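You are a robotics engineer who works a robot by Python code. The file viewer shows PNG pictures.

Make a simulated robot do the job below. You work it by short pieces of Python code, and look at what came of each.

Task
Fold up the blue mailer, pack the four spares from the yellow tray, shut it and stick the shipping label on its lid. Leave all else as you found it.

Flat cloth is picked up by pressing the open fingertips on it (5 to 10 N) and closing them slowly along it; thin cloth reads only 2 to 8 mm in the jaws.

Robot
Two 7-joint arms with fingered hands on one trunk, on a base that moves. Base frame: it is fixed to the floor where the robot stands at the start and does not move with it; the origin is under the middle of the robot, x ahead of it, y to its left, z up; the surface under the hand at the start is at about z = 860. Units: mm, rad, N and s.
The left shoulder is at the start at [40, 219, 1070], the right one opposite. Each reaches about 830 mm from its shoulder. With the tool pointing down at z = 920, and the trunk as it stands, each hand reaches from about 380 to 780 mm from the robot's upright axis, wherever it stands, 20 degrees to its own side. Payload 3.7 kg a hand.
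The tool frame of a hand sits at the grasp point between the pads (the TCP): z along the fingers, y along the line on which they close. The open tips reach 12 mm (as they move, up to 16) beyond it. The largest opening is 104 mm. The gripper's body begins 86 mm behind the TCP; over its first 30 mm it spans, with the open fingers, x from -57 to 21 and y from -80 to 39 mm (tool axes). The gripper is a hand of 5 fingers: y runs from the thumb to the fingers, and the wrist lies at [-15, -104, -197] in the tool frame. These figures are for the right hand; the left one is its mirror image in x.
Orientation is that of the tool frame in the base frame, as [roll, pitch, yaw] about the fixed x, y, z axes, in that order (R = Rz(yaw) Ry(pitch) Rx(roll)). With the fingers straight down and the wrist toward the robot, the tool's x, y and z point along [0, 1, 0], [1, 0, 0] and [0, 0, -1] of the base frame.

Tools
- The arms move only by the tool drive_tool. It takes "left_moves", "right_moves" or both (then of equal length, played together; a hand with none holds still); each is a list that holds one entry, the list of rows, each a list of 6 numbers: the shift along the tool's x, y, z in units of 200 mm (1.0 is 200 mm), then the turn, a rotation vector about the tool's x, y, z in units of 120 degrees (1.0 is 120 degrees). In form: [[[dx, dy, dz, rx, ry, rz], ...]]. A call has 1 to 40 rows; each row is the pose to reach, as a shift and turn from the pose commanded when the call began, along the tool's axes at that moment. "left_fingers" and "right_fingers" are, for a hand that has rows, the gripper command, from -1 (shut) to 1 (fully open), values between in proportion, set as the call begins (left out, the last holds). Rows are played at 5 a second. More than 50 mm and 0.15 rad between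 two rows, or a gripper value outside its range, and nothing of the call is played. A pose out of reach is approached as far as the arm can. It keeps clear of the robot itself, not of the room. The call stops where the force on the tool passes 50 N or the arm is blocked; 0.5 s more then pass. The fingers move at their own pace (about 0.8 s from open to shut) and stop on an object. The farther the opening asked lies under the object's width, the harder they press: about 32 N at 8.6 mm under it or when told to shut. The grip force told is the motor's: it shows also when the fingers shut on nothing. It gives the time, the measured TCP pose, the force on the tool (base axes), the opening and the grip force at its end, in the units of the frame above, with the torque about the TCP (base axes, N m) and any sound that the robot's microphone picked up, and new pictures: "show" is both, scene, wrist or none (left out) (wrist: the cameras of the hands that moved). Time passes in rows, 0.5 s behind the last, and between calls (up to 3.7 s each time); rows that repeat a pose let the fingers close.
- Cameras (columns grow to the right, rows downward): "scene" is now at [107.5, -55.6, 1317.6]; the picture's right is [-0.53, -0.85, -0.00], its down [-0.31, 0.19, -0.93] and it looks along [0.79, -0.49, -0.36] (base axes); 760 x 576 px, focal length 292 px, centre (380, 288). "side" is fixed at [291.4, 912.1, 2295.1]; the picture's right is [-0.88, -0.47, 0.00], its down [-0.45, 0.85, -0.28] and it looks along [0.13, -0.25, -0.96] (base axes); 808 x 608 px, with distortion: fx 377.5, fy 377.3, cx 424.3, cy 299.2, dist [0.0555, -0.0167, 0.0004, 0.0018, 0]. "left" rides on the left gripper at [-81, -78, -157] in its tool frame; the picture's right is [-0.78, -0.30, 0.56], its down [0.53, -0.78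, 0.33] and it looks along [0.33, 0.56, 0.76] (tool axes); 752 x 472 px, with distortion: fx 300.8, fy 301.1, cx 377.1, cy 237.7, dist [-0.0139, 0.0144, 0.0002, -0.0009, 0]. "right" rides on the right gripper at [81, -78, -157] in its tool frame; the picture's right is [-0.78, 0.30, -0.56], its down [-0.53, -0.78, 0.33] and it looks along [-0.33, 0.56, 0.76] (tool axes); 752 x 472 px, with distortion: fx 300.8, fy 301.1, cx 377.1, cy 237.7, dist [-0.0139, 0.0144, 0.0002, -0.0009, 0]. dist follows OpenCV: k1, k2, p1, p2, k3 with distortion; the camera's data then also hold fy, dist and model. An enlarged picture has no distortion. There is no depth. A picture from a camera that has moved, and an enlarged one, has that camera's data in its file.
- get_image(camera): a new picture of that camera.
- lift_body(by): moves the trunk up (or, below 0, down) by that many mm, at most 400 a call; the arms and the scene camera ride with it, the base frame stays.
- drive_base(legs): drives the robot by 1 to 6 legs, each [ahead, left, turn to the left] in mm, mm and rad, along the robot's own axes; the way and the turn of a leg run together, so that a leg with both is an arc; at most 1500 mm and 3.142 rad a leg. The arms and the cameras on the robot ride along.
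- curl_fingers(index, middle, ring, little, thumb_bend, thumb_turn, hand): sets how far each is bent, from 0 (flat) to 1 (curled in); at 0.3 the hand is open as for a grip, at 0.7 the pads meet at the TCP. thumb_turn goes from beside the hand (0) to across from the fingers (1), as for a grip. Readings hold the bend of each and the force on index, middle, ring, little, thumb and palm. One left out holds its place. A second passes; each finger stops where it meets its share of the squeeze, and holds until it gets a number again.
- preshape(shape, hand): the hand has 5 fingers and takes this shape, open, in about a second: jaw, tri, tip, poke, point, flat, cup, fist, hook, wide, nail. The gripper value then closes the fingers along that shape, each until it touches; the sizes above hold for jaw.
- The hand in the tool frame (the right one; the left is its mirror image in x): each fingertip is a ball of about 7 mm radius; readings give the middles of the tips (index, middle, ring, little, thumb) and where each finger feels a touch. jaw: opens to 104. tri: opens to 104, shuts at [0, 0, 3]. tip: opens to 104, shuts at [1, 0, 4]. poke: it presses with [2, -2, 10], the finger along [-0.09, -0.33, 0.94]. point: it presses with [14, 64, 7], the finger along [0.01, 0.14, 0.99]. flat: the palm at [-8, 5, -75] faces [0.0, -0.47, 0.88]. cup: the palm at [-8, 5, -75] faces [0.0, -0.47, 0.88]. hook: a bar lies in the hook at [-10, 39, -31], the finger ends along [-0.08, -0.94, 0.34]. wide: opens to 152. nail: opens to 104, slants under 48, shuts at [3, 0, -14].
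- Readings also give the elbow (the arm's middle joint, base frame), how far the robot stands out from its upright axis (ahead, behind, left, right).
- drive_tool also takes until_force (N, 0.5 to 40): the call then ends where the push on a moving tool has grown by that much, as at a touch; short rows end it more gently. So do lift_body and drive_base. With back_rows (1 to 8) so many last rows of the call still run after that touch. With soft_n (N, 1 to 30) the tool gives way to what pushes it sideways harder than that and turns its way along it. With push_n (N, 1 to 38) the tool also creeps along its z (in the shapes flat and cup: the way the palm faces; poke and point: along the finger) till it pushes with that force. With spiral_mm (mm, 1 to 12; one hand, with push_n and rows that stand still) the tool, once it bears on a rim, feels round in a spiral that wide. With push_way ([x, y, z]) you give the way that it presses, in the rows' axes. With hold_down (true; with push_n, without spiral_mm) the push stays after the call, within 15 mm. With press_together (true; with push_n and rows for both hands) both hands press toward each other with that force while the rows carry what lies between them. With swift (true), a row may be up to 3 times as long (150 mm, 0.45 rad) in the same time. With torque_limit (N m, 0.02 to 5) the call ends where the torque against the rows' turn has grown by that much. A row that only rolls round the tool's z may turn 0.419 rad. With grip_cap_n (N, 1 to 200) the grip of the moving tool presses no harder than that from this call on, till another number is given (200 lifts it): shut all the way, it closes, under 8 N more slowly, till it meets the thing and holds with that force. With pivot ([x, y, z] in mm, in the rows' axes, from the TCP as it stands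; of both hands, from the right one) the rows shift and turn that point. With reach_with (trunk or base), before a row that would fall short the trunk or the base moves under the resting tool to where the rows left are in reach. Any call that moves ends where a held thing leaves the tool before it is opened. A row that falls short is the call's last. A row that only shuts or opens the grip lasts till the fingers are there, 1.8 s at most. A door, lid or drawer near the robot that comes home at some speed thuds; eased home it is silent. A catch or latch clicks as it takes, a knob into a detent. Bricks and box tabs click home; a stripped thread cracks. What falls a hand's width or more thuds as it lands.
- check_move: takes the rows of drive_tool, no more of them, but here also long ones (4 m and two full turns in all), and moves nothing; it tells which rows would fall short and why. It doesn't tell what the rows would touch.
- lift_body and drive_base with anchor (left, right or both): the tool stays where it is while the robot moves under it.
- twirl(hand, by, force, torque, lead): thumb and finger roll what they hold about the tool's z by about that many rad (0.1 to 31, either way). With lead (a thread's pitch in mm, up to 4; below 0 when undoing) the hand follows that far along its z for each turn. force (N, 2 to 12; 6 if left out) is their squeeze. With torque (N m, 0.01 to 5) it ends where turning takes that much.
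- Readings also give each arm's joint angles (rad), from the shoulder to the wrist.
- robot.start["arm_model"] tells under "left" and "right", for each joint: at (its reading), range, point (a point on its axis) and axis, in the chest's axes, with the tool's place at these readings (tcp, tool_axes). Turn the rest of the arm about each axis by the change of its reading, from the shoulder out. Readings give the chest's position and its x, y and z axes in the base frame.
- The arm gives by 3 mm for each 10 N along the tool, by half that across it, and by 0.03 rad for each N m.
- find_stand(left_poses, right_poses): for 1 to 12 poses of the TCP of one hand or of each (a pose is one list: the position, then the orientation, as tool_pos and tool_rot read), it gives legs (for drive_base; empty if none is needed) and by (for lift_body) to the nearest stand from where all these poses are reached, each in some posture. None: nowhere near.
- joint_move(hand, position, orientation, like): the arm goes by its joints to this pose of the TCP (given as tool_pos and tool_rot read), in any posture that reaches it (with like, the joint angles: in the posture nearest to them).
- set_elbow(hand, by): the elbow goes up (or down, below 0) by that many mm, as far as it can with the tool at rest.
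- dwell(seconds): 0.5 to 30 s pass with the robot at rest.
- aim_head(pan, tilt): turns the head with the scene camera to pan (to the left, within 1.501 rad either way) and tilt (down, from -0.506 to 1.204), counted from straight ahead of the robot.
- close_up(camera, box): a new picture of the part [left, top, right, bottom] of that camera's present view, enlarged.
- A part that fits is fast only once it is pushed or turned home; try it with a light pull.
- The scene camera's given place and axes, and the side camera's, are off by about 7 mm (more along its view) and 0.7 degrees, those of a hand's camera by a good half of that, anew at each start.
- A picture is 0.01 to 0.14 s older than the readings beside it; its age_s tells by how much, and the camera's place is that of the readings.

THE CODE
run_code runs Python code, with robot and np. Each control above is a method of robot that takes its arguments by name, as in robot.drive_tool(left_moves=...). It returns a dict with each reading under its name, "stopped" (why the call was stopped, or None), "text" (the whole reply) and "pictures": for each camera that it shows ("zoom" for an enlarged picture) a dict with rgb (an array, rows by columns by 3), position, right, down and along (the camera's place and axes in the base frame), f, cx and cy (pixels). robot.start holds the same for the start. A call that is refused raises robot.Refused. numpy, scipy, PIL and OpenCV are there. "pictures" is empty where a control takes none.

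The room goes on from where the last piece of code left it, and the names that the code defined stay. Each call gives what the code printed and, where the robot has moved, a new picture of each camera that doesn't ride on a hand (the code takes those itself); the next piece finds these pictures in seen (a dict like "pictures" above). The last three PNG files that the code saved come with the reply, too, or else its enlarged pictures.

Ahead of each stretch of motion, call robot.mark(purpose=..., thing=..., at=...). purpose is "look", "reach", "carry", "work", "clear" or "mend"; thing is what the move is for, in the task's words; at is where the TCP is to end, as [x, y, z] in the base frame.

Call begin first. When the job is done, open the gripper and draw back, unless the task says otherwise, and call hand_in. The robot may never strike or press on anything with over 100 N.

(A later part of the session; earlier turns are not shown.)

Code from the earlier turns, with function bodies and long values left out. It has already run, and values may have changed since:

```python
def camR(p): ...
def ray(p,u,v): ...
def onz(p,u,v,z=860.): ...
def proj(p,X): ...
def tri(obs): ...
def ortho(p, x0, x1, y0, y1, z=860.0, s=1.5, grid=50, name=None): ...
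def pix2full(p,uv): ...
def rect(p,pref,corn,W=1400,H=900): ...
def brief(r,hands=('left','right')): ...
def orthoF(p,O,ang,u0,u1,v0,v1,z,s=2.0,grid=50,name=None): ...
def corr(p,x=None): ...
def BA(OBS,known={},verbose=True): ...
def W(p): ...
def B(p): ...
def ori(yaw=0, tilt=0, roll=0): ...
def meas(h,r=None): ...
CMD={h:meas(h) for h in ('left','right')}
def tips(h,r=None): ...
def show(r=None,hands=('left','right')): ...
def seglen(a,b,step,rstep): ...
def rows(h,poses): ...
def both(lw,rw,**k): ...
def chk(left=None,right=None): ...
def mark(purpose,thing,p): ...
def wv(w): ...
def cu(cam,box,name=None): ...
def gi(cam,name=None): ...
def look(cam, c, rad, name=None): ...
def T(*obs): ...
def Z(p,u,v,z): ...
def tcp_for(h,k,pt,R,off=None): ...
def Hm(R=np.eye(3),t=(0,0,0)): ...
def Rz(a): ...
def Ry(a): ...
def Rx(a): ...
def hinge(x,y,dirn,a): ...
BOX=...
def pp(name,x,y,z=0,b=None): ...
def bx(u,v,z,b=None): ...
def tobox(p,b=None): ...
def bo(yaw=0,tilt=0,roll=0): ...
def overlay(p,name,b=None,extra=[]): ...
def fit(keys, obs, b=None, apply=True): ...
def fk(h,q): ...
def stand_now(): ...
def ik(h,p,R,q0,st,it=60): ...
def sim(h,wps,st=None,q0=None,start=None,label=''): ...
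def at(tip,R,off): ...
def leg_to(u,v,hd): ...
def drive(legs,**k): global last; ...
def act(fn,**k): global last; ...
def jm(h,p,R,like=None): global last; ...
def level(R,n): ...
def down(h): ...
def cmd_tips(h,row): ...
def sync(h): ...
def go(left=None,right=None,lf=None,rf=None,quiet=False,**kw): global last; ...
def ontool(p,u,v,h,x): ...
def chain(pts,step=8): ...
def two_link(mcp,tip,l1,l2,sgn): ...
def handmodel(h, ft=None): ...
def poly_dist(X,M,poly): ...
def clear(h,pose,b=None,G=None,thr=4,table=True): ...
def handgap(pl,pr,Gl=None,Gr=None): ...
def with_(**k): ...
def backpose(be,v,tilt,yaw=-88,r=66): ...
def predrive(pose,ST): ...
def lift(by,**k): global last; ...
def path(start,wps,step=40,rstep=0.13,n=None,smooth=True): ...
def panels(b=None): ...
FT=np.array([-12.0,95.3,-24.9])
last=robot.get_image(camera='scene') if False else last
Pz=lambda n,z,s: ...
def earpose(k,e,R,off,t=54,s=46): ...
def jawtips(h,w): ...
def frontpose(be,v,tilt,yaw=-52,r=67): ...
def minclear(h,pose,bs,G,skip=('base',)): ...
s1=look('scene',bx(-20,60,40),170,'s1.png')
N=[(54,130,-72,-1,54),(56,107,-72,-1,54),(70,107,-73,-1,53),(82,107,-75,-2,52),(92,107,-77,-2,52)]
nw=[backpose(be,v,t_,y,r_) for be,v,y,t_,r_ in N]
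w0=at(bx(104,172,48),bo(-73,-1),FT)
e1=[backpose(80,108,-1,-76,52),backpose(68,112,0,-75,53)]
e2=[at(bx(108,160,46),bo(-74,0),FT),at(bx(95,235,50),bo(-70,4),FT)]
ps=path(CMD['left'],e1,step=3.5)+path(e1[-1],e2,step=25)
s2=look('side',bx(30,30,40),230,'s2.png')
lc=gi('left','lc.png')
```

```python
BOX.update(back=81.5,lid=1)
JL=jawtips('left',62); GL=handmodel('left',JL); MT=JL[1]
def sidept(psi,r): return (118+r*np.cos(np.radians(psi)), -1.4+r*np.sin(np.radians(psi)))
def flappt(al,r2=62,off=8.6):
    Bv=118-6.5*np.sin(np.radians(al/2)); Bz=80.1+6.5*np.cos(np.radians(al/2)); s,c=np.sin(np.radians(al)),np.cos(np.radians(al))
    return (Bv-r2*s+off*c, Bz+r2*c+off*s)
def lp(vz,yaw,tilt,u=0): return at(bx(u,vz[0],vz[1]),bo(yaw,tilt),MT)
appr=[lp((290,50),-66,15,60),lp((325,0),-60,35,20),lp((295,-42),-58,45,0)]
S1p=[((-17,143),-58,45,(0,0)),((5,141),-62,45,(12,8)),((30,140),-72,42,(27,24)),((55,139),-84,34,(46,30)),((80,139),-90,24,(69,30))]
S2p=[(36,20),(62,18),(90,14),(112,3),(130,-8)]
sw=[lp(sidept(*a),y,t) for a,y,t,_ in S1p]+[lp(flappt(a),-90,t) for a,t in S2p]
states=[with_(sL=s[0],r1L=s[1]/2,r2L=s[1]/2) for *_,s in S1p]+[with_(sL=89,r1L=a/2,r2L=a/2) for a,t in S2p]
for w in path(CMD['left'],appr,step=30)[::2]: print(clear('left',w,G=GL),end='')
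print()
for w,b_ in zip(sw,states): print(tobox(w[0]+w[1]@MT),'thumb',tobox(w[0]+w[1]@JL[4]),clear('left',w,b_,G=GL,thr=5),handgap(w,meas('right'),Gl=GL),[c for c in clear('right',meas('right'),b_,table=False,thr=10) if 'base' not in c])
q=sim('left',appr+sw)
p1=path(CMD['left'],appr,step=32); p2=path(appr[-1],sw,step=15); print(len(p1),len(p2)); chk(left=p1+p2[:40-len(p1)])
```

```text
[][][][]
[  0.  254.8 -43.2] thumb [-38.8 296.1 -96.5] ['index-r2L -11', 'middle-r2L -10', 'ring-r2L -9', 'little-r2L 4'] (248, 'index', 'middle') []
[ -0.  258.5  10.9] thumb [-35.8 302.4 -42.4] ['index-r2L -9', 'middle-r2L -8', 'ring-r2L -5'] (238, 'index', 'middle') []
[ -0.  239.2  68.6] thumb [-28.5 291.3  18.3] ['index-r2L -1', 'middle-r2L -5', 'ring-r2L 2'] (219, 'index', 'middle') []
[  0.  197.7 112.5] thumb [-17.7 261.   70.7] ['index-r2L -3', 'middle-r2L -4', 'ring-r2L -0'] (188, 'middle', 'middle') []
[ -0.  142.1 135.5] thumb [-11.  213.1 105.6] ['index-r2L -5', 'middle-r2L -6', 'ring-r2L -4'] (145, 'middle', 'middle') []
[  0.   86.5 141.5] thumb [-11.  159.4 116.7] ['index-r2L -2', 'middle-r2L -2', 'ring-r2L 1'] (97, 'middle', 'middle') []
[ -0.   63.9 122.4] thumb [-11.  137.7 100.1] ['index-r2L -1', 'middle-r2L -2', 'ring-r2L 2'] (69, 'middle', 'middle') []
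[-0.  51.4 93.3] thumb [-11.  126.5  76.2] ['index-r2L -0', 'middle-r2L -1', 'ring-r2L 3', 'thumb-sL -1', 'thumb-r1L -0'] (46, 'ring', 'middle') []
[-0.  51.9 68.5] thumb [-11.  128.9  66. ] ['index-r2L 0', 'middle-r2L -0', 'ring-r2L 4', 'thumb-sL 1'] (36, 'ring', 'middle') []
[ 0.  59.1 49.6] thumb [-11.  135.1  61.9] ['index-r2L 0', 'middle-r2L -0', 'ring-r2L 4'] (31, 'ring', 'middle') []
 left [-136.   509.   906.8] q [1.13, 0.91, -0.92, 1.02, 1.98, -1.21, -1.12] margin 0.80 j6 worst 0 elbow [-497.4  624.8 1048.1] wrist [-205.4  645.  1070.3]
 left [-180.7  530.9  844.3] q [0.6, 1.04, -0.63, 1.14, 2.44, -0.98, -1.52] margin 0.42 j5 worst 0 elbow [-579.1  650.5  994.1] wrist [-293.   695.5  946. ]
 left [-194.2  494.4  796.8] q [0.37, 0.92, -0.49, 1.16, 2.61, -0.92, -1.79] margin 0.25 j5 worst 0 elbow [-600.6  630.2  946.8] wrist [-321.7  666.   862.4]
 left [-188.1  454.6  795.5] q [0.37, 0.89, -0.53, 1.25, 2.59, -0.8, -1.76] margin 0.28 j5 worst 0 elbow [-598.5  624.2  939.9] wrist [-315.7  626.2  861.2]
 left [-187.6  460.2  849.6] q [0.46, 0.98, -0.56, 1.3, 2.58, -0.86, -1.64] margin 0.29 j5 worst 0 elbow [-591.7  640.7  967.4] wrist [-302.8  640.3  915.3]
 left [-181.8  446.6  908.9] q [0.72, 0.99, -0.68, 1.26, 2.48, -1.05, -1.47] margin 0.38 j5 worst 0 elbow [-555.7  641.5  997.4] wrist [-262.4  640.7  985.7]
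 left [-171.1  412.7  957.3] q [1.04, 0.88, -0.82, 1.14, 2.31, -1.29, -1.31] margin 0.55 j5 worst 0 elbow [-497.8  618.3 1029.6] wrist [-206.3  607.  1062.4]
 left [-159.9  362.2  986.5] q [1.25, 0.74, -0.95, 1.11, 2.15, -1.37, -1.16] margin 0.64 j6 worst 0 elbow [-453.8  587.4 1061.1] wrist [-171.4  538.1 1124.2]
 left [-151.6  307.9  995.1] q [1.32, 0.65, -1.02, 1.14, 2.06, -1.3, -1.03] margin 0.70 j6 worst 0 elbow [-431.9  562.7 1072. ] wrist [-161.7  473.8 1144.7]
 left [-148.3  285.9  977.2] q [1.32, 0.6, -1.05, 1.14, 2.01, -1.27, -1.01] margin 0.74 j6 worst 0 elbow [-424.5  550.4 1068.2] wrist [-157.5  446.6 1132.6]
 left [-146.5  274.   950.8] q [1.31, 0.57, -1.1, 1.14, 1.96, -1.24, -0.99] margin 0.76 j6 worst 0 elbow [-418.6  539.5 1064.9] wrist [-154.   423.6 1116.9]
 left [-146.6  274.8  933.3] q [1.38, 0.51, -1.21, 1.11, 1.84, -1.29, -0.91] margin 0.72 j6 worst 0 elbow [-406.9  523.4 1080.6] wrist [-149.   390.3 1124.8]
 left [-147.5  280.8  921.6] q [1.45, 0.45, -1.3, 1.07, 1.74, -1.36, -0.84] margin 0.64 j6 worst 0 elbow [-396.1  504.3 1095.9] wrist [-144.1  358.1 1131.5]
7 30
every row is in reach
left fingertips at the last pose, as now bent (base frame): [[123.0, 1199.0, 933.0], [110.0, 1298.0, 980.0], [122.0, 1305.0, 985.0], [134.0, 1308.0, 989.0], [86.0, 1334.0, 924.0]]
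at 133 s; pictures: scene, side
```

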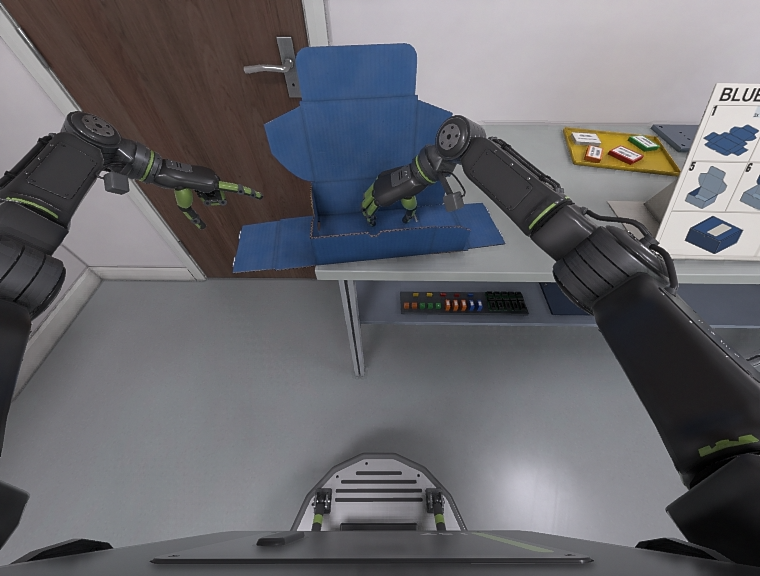

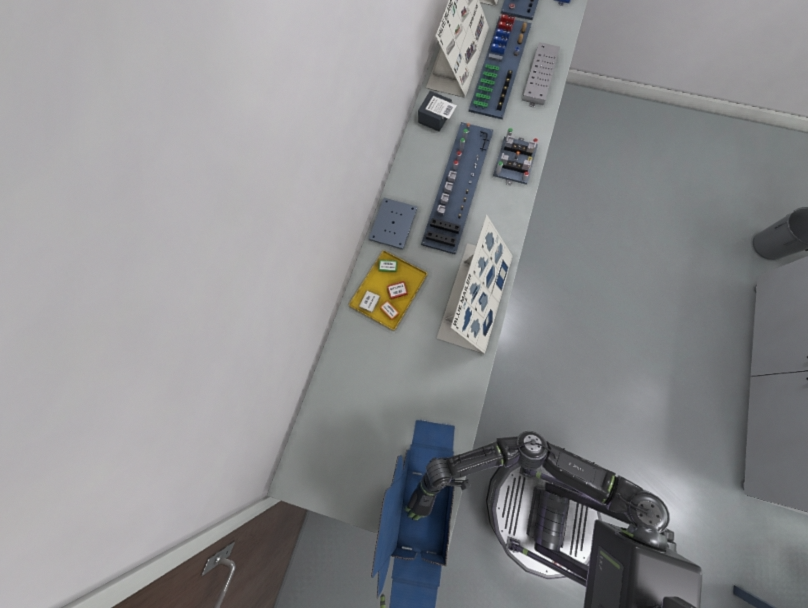

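```python
appr[2]=lp((298,-48),-58,45,0)
sw[0]=lp(sidept(-21,145),-58,45)
p1=path(CMD['left'],appr,step=32)
mark('reach','blue mailer left side wall',appr[-1][0])
go(left=p1,lf=wv(62)); print(last['left_fingertips'])
mark('work','blue mailer left side wall',sw[4][0])
go(left=path(CMD['left'],sw[:5],step=16)); show(hands=['right'])
s1=look('scene',bx(-20,90,70),190,'s1.png')
s2=look('side',bx(-10,70,60),200,'s2.png')
lc=gi('left','lc.png')
```

```text
t 135.5 stopped: None chest z 1129.3 []
  left p [-195.7  497.6  790.2] err [-1.2 -0.3 -0.8] 0.3 F [-0.7 -0.5 -0.8] w 60.4 elbow [-604.3  618.7  929.3] ff [0.1, 0.0, 0.0, 0.1, 0.0, 0.0]
     q [0.316, 0.848, -0.337, 1.14, 2.461, -0.974, -1.738]
  TEXT: left joints allow a turn about the tool's z of: [1.745, -1.222]
[[-4.9, 37.6, 4.6], [11.0, 38.1, 4.4], [27.9, 37.1, -0.4], [43.2, 41.9, -12.0], [0.1, -39.2, 3.2]]
t 139.6 stopped: None chest z 1126.7 []
  left p [-160.6  363.1  986.2] err [-0.4  0.8 -0.3] 0.4 F [0.5 0.5 0. ] w 61.1 elbow [-454.6  585.5 1044.3] ff [0.1, 0.7, 0.0, 0.1, 0.1, 0.0]
     q [1.175, 0.726, -0.799, 1.154, 2.046, -1.405, -1.115]
  TEXT: left joints allow a turn about the tool's z of: [0.873, -4.014]
t 139.6 stopped: None chest z 1126.7 []
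  right p [-93.1 144.  876.1] err [ 1.5  2.8 11.9] 0.7 F [-0.6  0.3 18.9] w 57.7 elbow [-379.6 -108.9 1037.6] ff [8.4, 0.0, 0.0, 0.0, 9.8, 0.0]
     q [1.248, 0.234, -1.049, 0.913, 1.546, -1.183, -1.229]
  TEXT: left joints allow a turn about the tool's z of: [0.873, -4.014]
at 140 s; pictures: scene, side, s1.png, s2.png, lc.png
```

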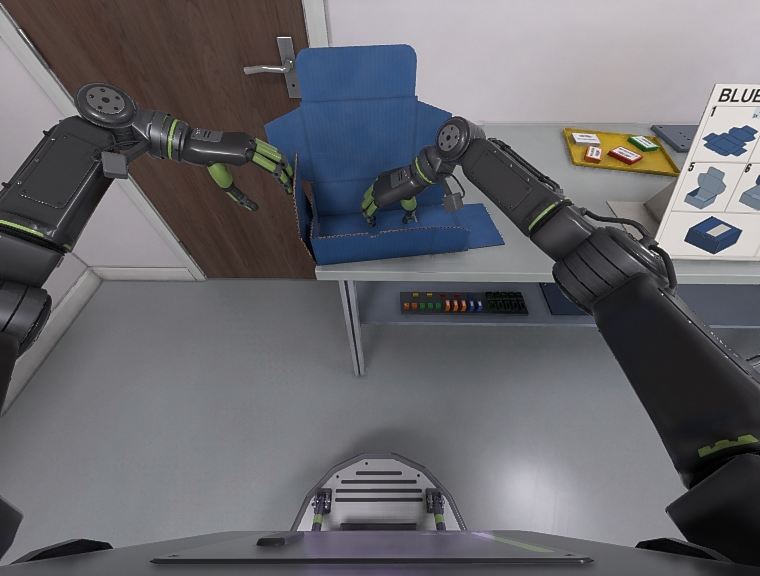

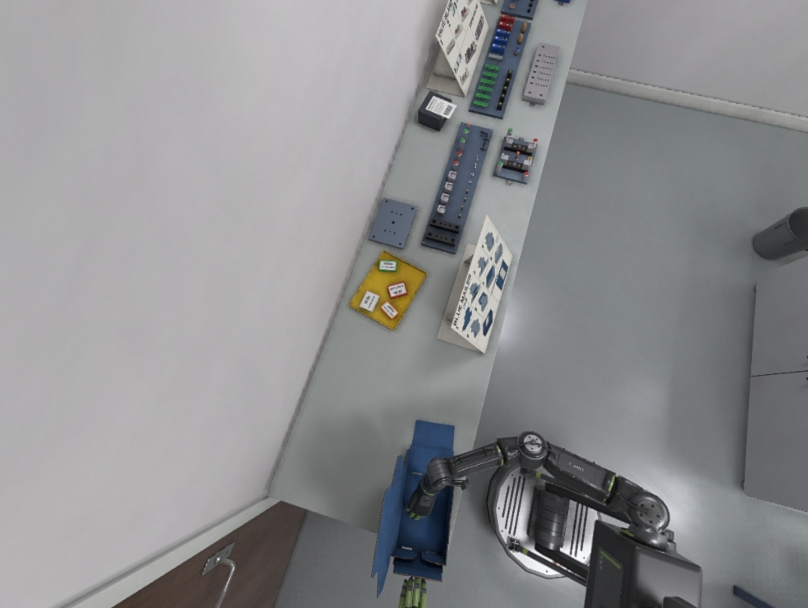

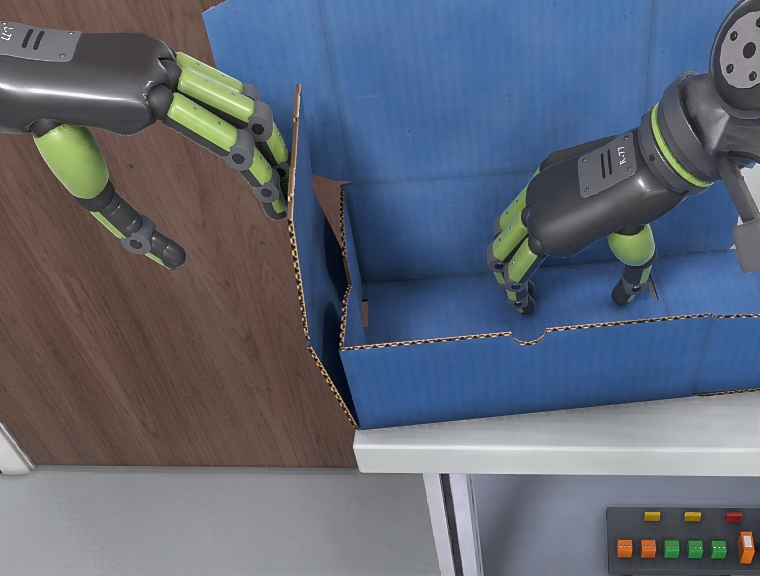

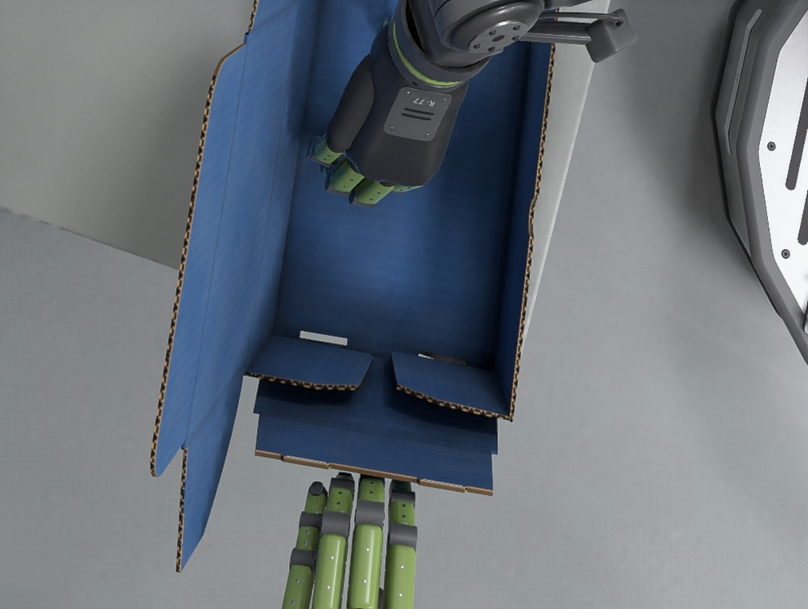

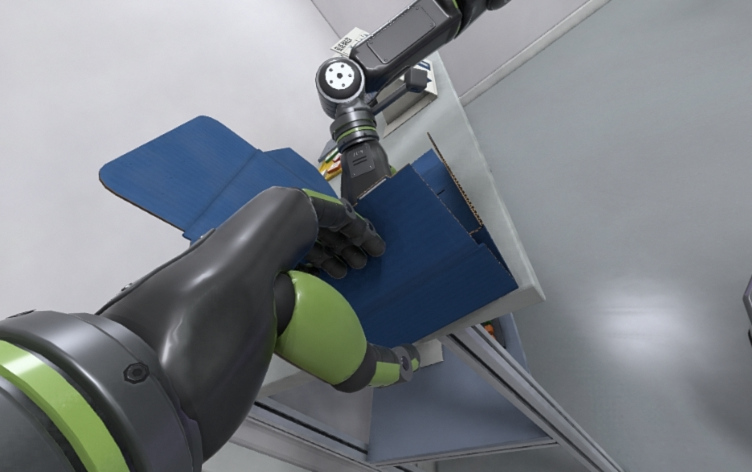

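```python
mark('work','blue mailer left side wall',sw[7][0])
go(left=path(CMD['left'],sw[5:8],step=13)); show(hands=['right'])
print([tobox(t) for t in tips('left')])
s1=look('scene',bx(-20,90,60),130,'s1.png')
s2=look('side',bx(-10,70,60),150,'s2.png')
rc=gi('right','rc.png')
```

```text
t 141.8 stopped: None chest z 1128.8 []
  left p [-145.8  274.6  951.9] err [0.1 0.9 1.3] 0.5 F [0.2 0.4 1.9] w 61.8 elbow [-417.7  532.1 1049.2] ff [0.0, 1.6, 0.1, 0.1, 0.1, 0.0]
     q [1.241, 0.541, -0.953, 1.157, 1.848, -1.307, -0.963]
  TEXT: left joints allow a turn about the tool's z of: [0.873, -3.665]
t 141.8 stopped: None chest z 1128.8 []
  right p [-93.1 144.  876.1] err [ 1.5  2.8 11.9] 0.7 F [-1.1  0.2 17.9] w 57.7 elbow [-383.4 -112.  1038.6] ff [7.9, 0.0, 0.0, 0.0, 10.3, 0.0]
     q [1.246, 0.234, -1.049, 0.911, 1.545, -1.182, -1.23]
  TEXT: left joints allow a turn about the tool's z of: [0.873, -3.665]
[array([-16.5,  51. ,  94.6]), array([ 0.5, 51.4, 94.2]), array([17.5, 53.8, 98.6]), array([ 32.9,  52. , 110.9]), array([-10. , 127. ,  76.3])]
at 142 s; pictures: scene, side, s1.png, s2.png, rc.png
```

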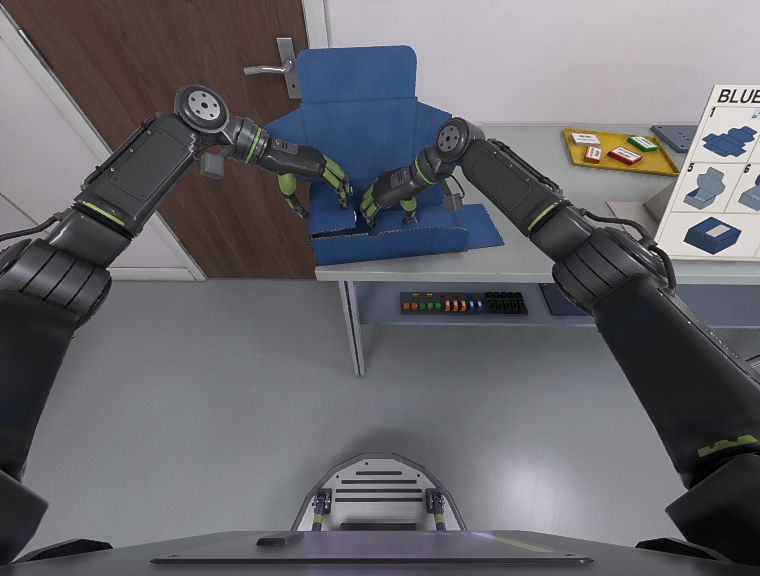

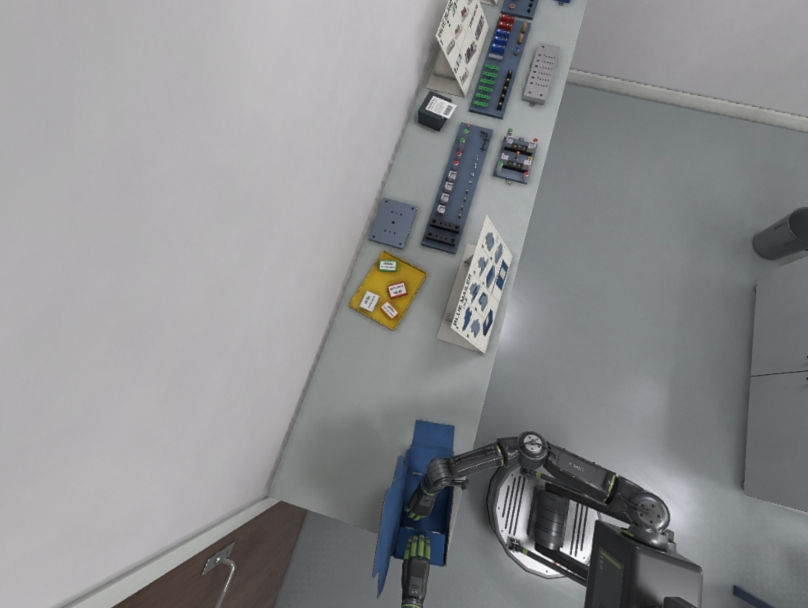

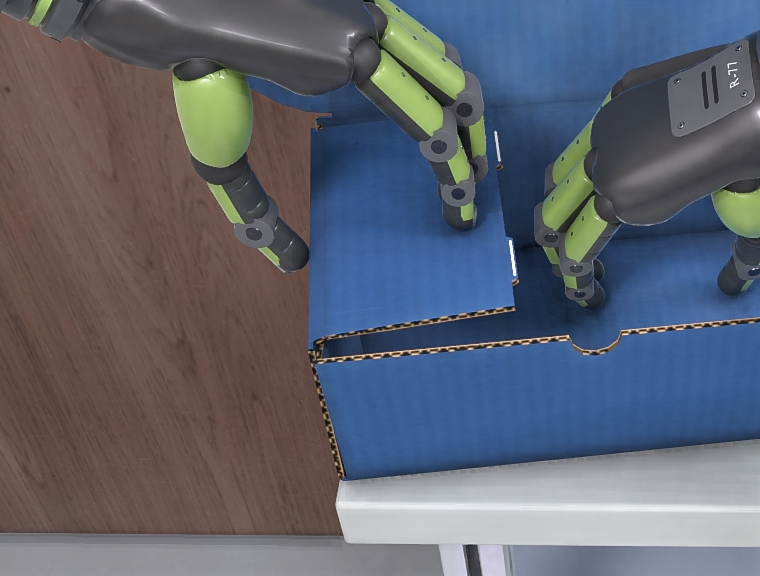

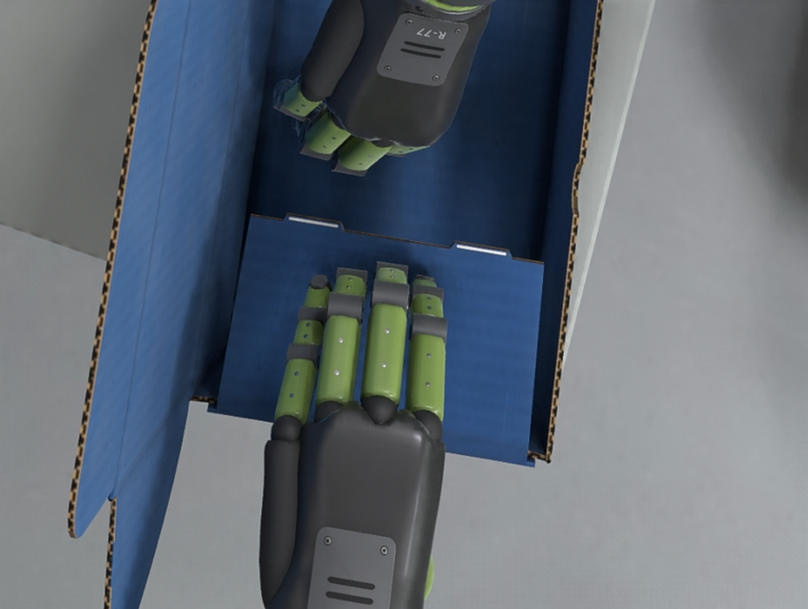

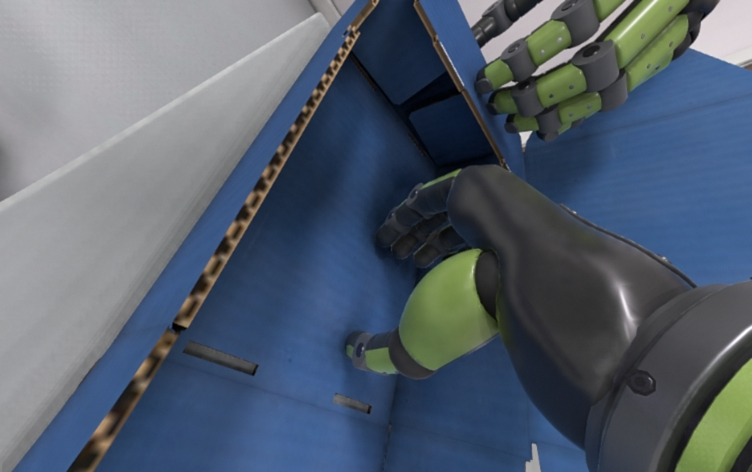

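```python
mark('work','blue mailer left side flap',bx(-11,114,28))
a1=[lp(flappt(110,60),-90,4),lp(flappt(128,58),-90,-7)]
go(left=path(CMD['left'],a1,step=10)); print([tobox(t) for t in tips('left')])
wA=(bx(-11,107,38),bo(-90,-5))
go(left=path(CMD['left'],[wA],n=3),lf=wv(38),grip_cap_n=6); print([tobox(t) for t in tips('left')])
s1=look('scene',bx(-20,90,60),130,'s1.png')
s2=look('side',bx(-10,70,60),150,'s2.png')
rc=look('right',bx(0,100,35),110,'rc.png')
```

```text
t 143.1 stopped: None chest z 1128.8 []
  left p [-147.4  281.9  927.2] err [ 0.4 -1.1  1.9] 0.0 F [ 0.6 -0.8  1.7] w 62.0 elbow [-397.5  506.9 1078. ] ff [0.0, 2.2, 0.0, 0.0, 0.0, 0.1]
     q [1.365, 0.452, -1.133, 1.126, 1.628, -1.435, -0.815]
  TEXT: left joints allow a turn about the tool's z of: [0.698, -3.316]
[array([-17.7,  60.1,  55.4]), array([ 0.5, 58.9, 55.4]), array([17.2, 60.4, 60.3]), array([32.5, 54.2, 71.2]), array([-10.7, 136.5,  66. ])]
t 144.2 stopped: None chest z 1128.8 []
  left p [-149.4  291.2  902.3] err [-0.3 -0.1  1.8] 0.3 F [-0.3 -2.7  0.7] w 43.9 elbow [-404.3  512.  1059. ] ff [1.6, 0.7, 0.1, 0.0, 0.0, 0.1]
     q [1.306, 0.476, -1.117, 1.124, 1.637, -1.393, -0.869]
  TEXT: left joints allow a turn about the tool's z of: [0.698, -3.316]
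[array([-17.4,  78.5,  32.6]), array([-1. , 78.3, 33.8]), array([17.1, 78.1, 37.7]), array([31.4, 78.3, 49.1]), array([-11.8, 129.5,  39.5])]
at 145 s; pictures: scene, side, s1.png, s2.png, rc.png
```

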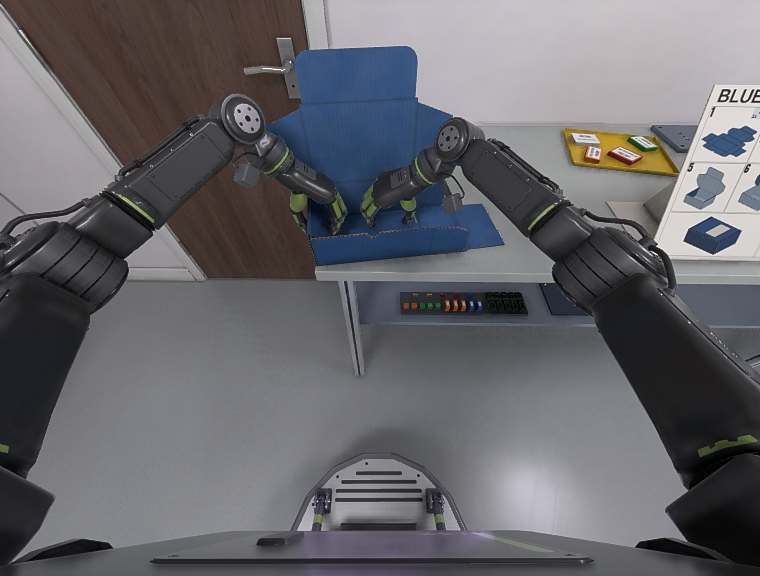

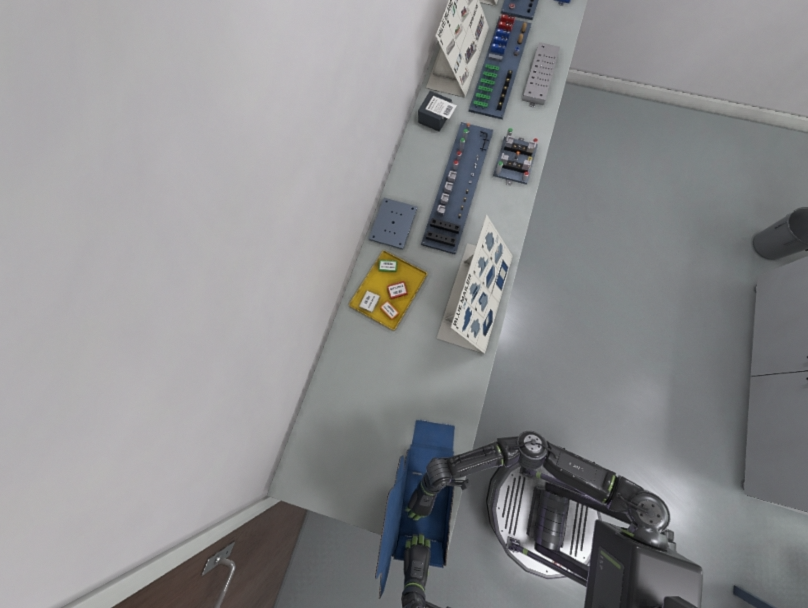

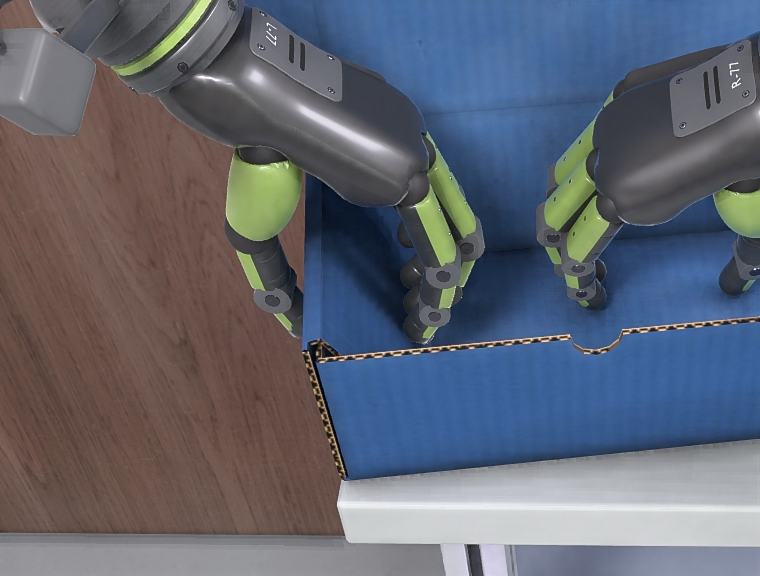

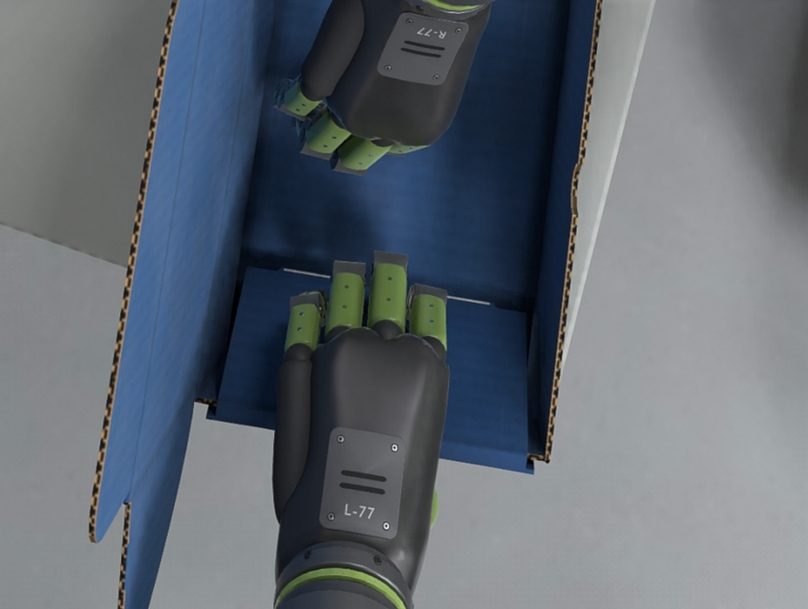

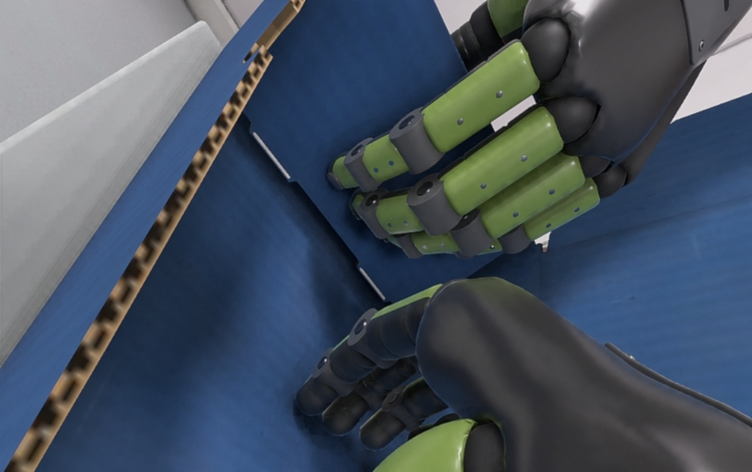

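```python
wB=(bx(-11,114.5,24),bo(-90,0))
go(left=path(CMD['left'],[wB],n=3)+[wB]*4,lf=-1,grip_cap_n=14); print([tobox(t) for t in tips('left')], last['left_gripper_force'])
print([k for k in last if k not in robot.start])
s1=look('scene',bx(-20,90,60),130,'s1.png')
s2=look('side',bx(-10,70,60),150,'s2.png')
rc=look('right',bx(0,110,20),80,'rc.png')
```

```text
t 146.6 stopped: None chest z 1126.0 []
  left p [-151.3  297.7  890.9] err [-1.2 -1.6  4. ] 0.3 F [ 0.8 -0.6  5. ] w 21.6 elbow [-413.9  531.  1047.2] ff [6.5, 3.0, 0.1, 0.4, 9.2, 0.1]
     q [1.257, 0.534, -1.1, 1.148, 1.71, -1.326, -0.934]
  TEXT: left joints allow a turn about the tool's z of: [0.698, -3.491]
[array([-19.1,  96.5,  25. ]), array([-1.5, 95.2, 25.2]), array([15.2, 94.9, 28.4]), array([29.7, 97.7, 39.8]), array([-12.3, 124.7,  27.8])] 14.1
['left_mean force', 'left_touch', 'right_mean force', 'right_still pressing with', 'right_touch', "left joints allow a turn about the tool's z of"]
at 147 s; pictures: scene, side, s1.png, s2.png, rc.png
```

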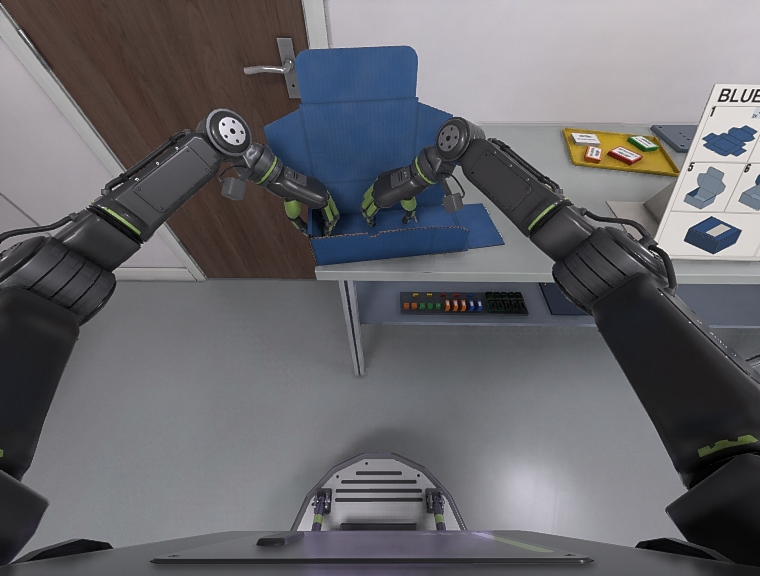

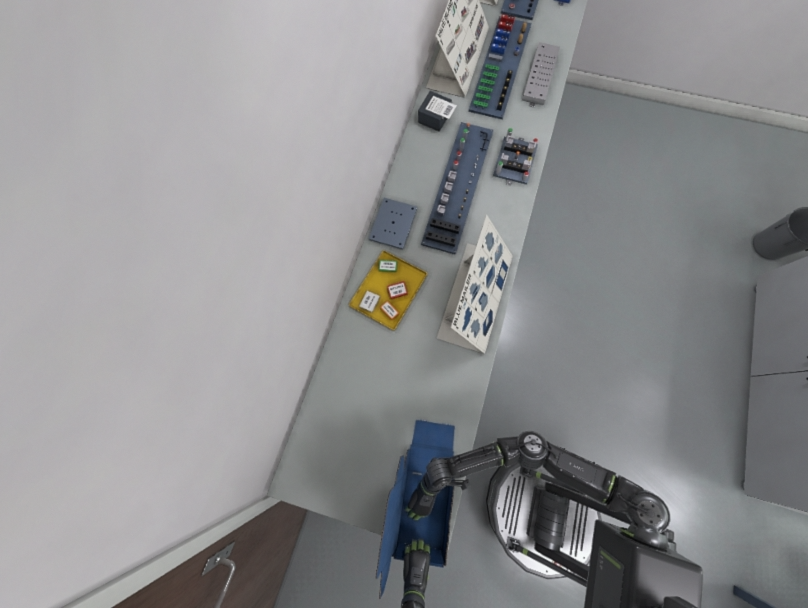

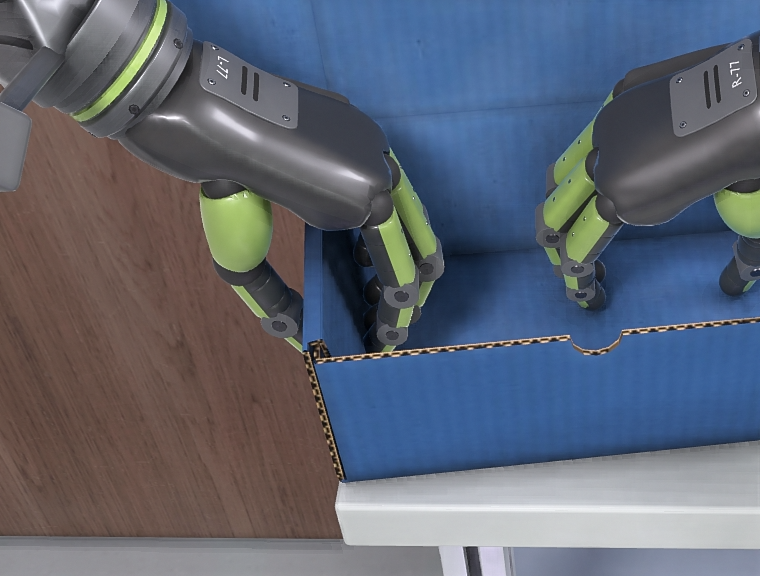

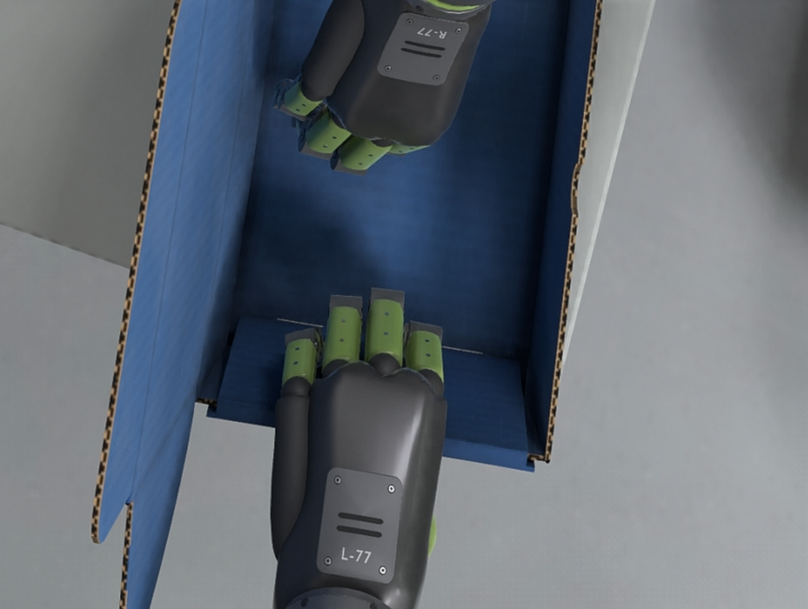

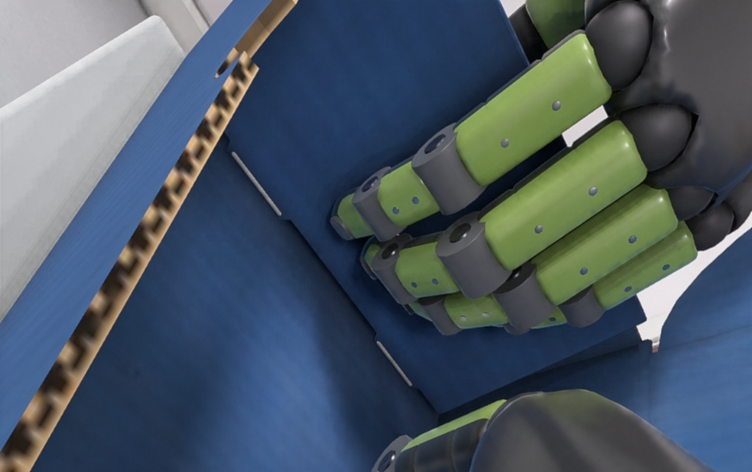

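```python
p,R=CMD['left']
wB=(p+[0,0,4],R)
go(left=[wB]*5,lf=-1,grip_cap_n=32); print([tobox(t) for t in tips('left')], last['left_gripper_force'])
print([ (k,last[k]) for k in last if k not in robot.start])
s1=look('scene',bx(-20,90,60),130,'s1.png')
s2=look('side',bx(-10,70,60),150,'s2.png')
rc=look('right',bx(0,110,20),80,'rc.png')
```

```text
t 148.1 stopped: None chest z 1127.4 []
  left p [-149.3  301.   889.8] err [ 1.1  1.8 -1.1] 0.1 F [-0.   1.7  0.3] w 11.7 elbow [-414.6  528.9 1049.1] ff [12.8, 5.9, 1.1, 0.6, 23.0, 0.0]
     q [1.26, 0.532, -1.1, 1.143, 1.709, -1.333, -0.935]
  TEXT: left joints allow a turn about the tool's z of: [0.698, -3.491]
[array([-16.2, 105.9,  24.1]), array([  1. , 103.9,  24.1]), array([ 17.3, 103.8,  28.6]), array([ 32.4, 103.2,  40. ]), array([-10.9, 122.9,  25.6])] 31.9
[('left_mean force', [-0.91, 0.79, 0.05]), ('left_touch', [[-7.0, 7.2, 3.2], [11.2, 7.8, 2.9], [27.1, 6.9, -0.6], [42.7, 6.9, -12.9], [-1.1, -2.2, 1.4]]), ('right_mean force', [-1.02, -0.44, 18.2]), ('right_still pressing with', 18), ('right_touch', [[8.6, 38.2, 11.1], None, None, None, [0.4, -42.2, 11.0]]), ("left joints allow a turn about the tool's z of", [0.698, -3.491])]
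at 148 s; pictures: scene, side, s1.png, s2.png, rc.png
```

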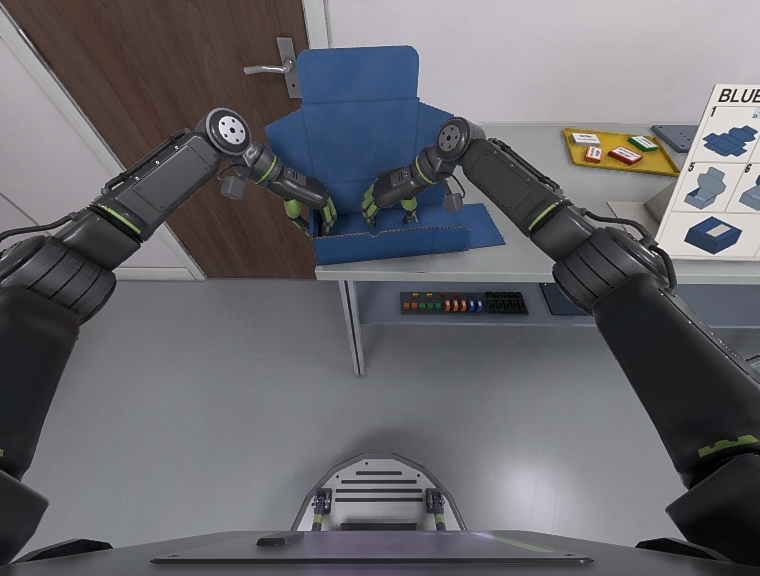

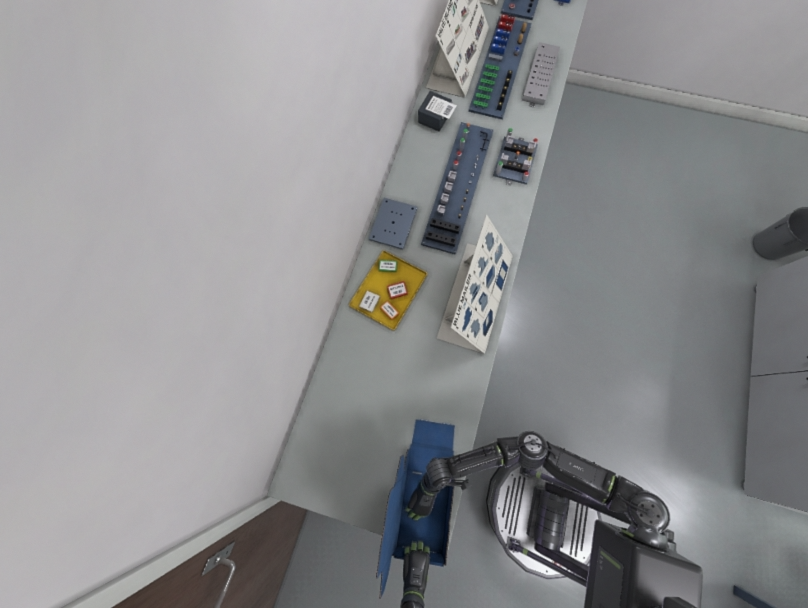

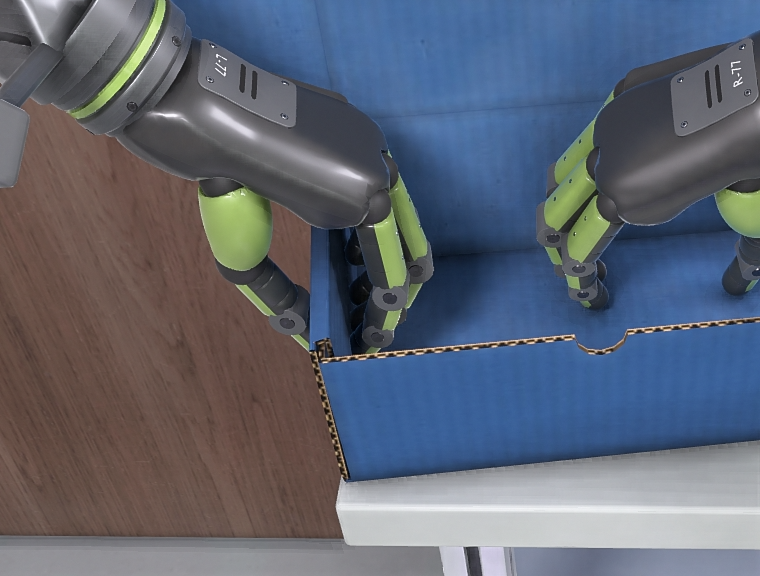

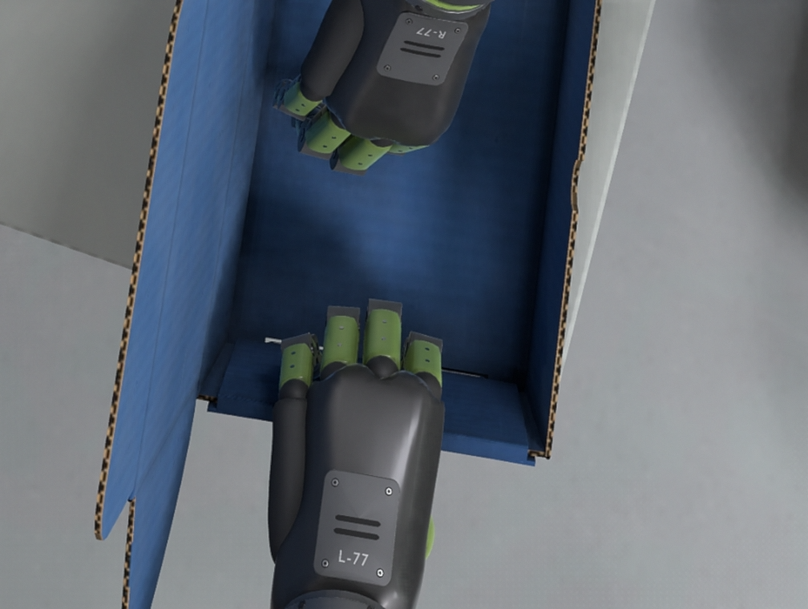

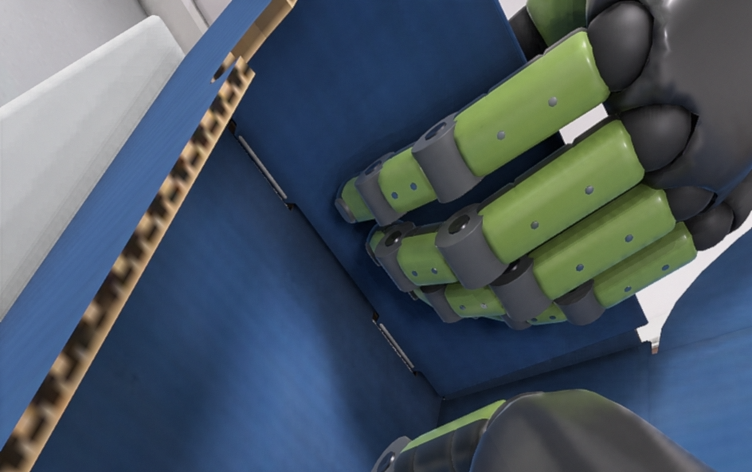

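```python
print(last['text'])
rc=look('right',bx(-40,111,0),30,'rc.png')
rd=look('right',bx(40,111,0),30,'rd.png')
lc=gi('left','lc.png')
```

```text
clock: 148.1
left_tool_pos: [93.8, 1314.6, 889.8]
left_tool_rot: [3.141, 0.002, 0.356]
left_contact_force: [-0.4, 1.7, 0.3]
left_mean force: [-0.91, 0.79, 0.05]
left_ft_torque: [-0.05, -0.01, 0.0]
left_gripper_width: 11.7
left_gripper_force: 31.9
left_shape: jaw
left_bend: [0.68, 0.67, 0.67, 0.68, 0.67, 1.0]
left_finger forces: [12.8, 5.9, 1.1, 0.6, 23.0, 0.0]
left_fingertips: [[-6.4, 10.5, 2.9], [10.8, 12.5, 2.9], [27.1, 12.6, -1.6], [42.2, 13.2, -13.1], [-1.1, -6.5, 1.4]]
left_touch: [[-7.0, 7.2, 3.2], [11.2, 7.8, 2.9], [27.1, 6.9, -0.6], [42.7, 6.9, -12.9], [-1.1, -2.2, 1.4]]
left_joint angles: [1.26, 0.532, -1.1, 1.143, 1.709, -1.333, -0.935]
left_elbow: [-212.6, 1483.2, 1049.1]
right_tool_pos: [181.3, 1172.4, 876.0]
right_tool_rot: [3.118, 0.272, -2.871]
right_contact_force: [-2.0, -0.9, 18.8]
right_mean force: [-1.02, -0.44, 18.2]
right_still pressing with: 18
right_ft_torque: [-0.08, -0.02, -0.05]
right_gripper_width: 58.4
right_gripper_force: 0.6
right_shape: jaw
right_bend: [0.48, 0.48, 0.47, 0.47, 0.47, 1.0]
right_finger forces: [8.6, 0.1, 0.0, 0.0, 10.0, 0.0]
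right_fingertips: [[3.5, 35.5, 2.8], [-9.8, 36.7, 3.9], [-27.9, 37.8, 0.4], [-43.0, 38.7, -11.8], [-3.8, -36.8, 3.1]]
right_touch: [[8.6, 38.2, 11.1], -, -, -, [0.4, -42.2, 11.0]]
right_joint angles: [1.248, 0.234, -1.047, 0.913, 1.546, -1.183, -1.23]
right_elbow: [-47.4, 863.1, 1039.0]
left joints allow a turn about the tool's z of: [0.698, -3.491]
trunk travel left (down, up): [-366.0, 106.0]
robot x, y, heading: [-441.2, 1060.2, 0.213]
stands out: [671.0, 366.0, 443.0, 354.0]
chest position: [-438.2, 1062.8, 1127.4]
chest axes: [[0.9767, 0.2145, -0.0006], [-0.2145, 0.9767, -0.0011], [0.0004, 0.0012, 1.0]]
head pan, tilt: [0.0, 0.922]
at 148 s; pictures: rc.png, rd.png, lc.png
```

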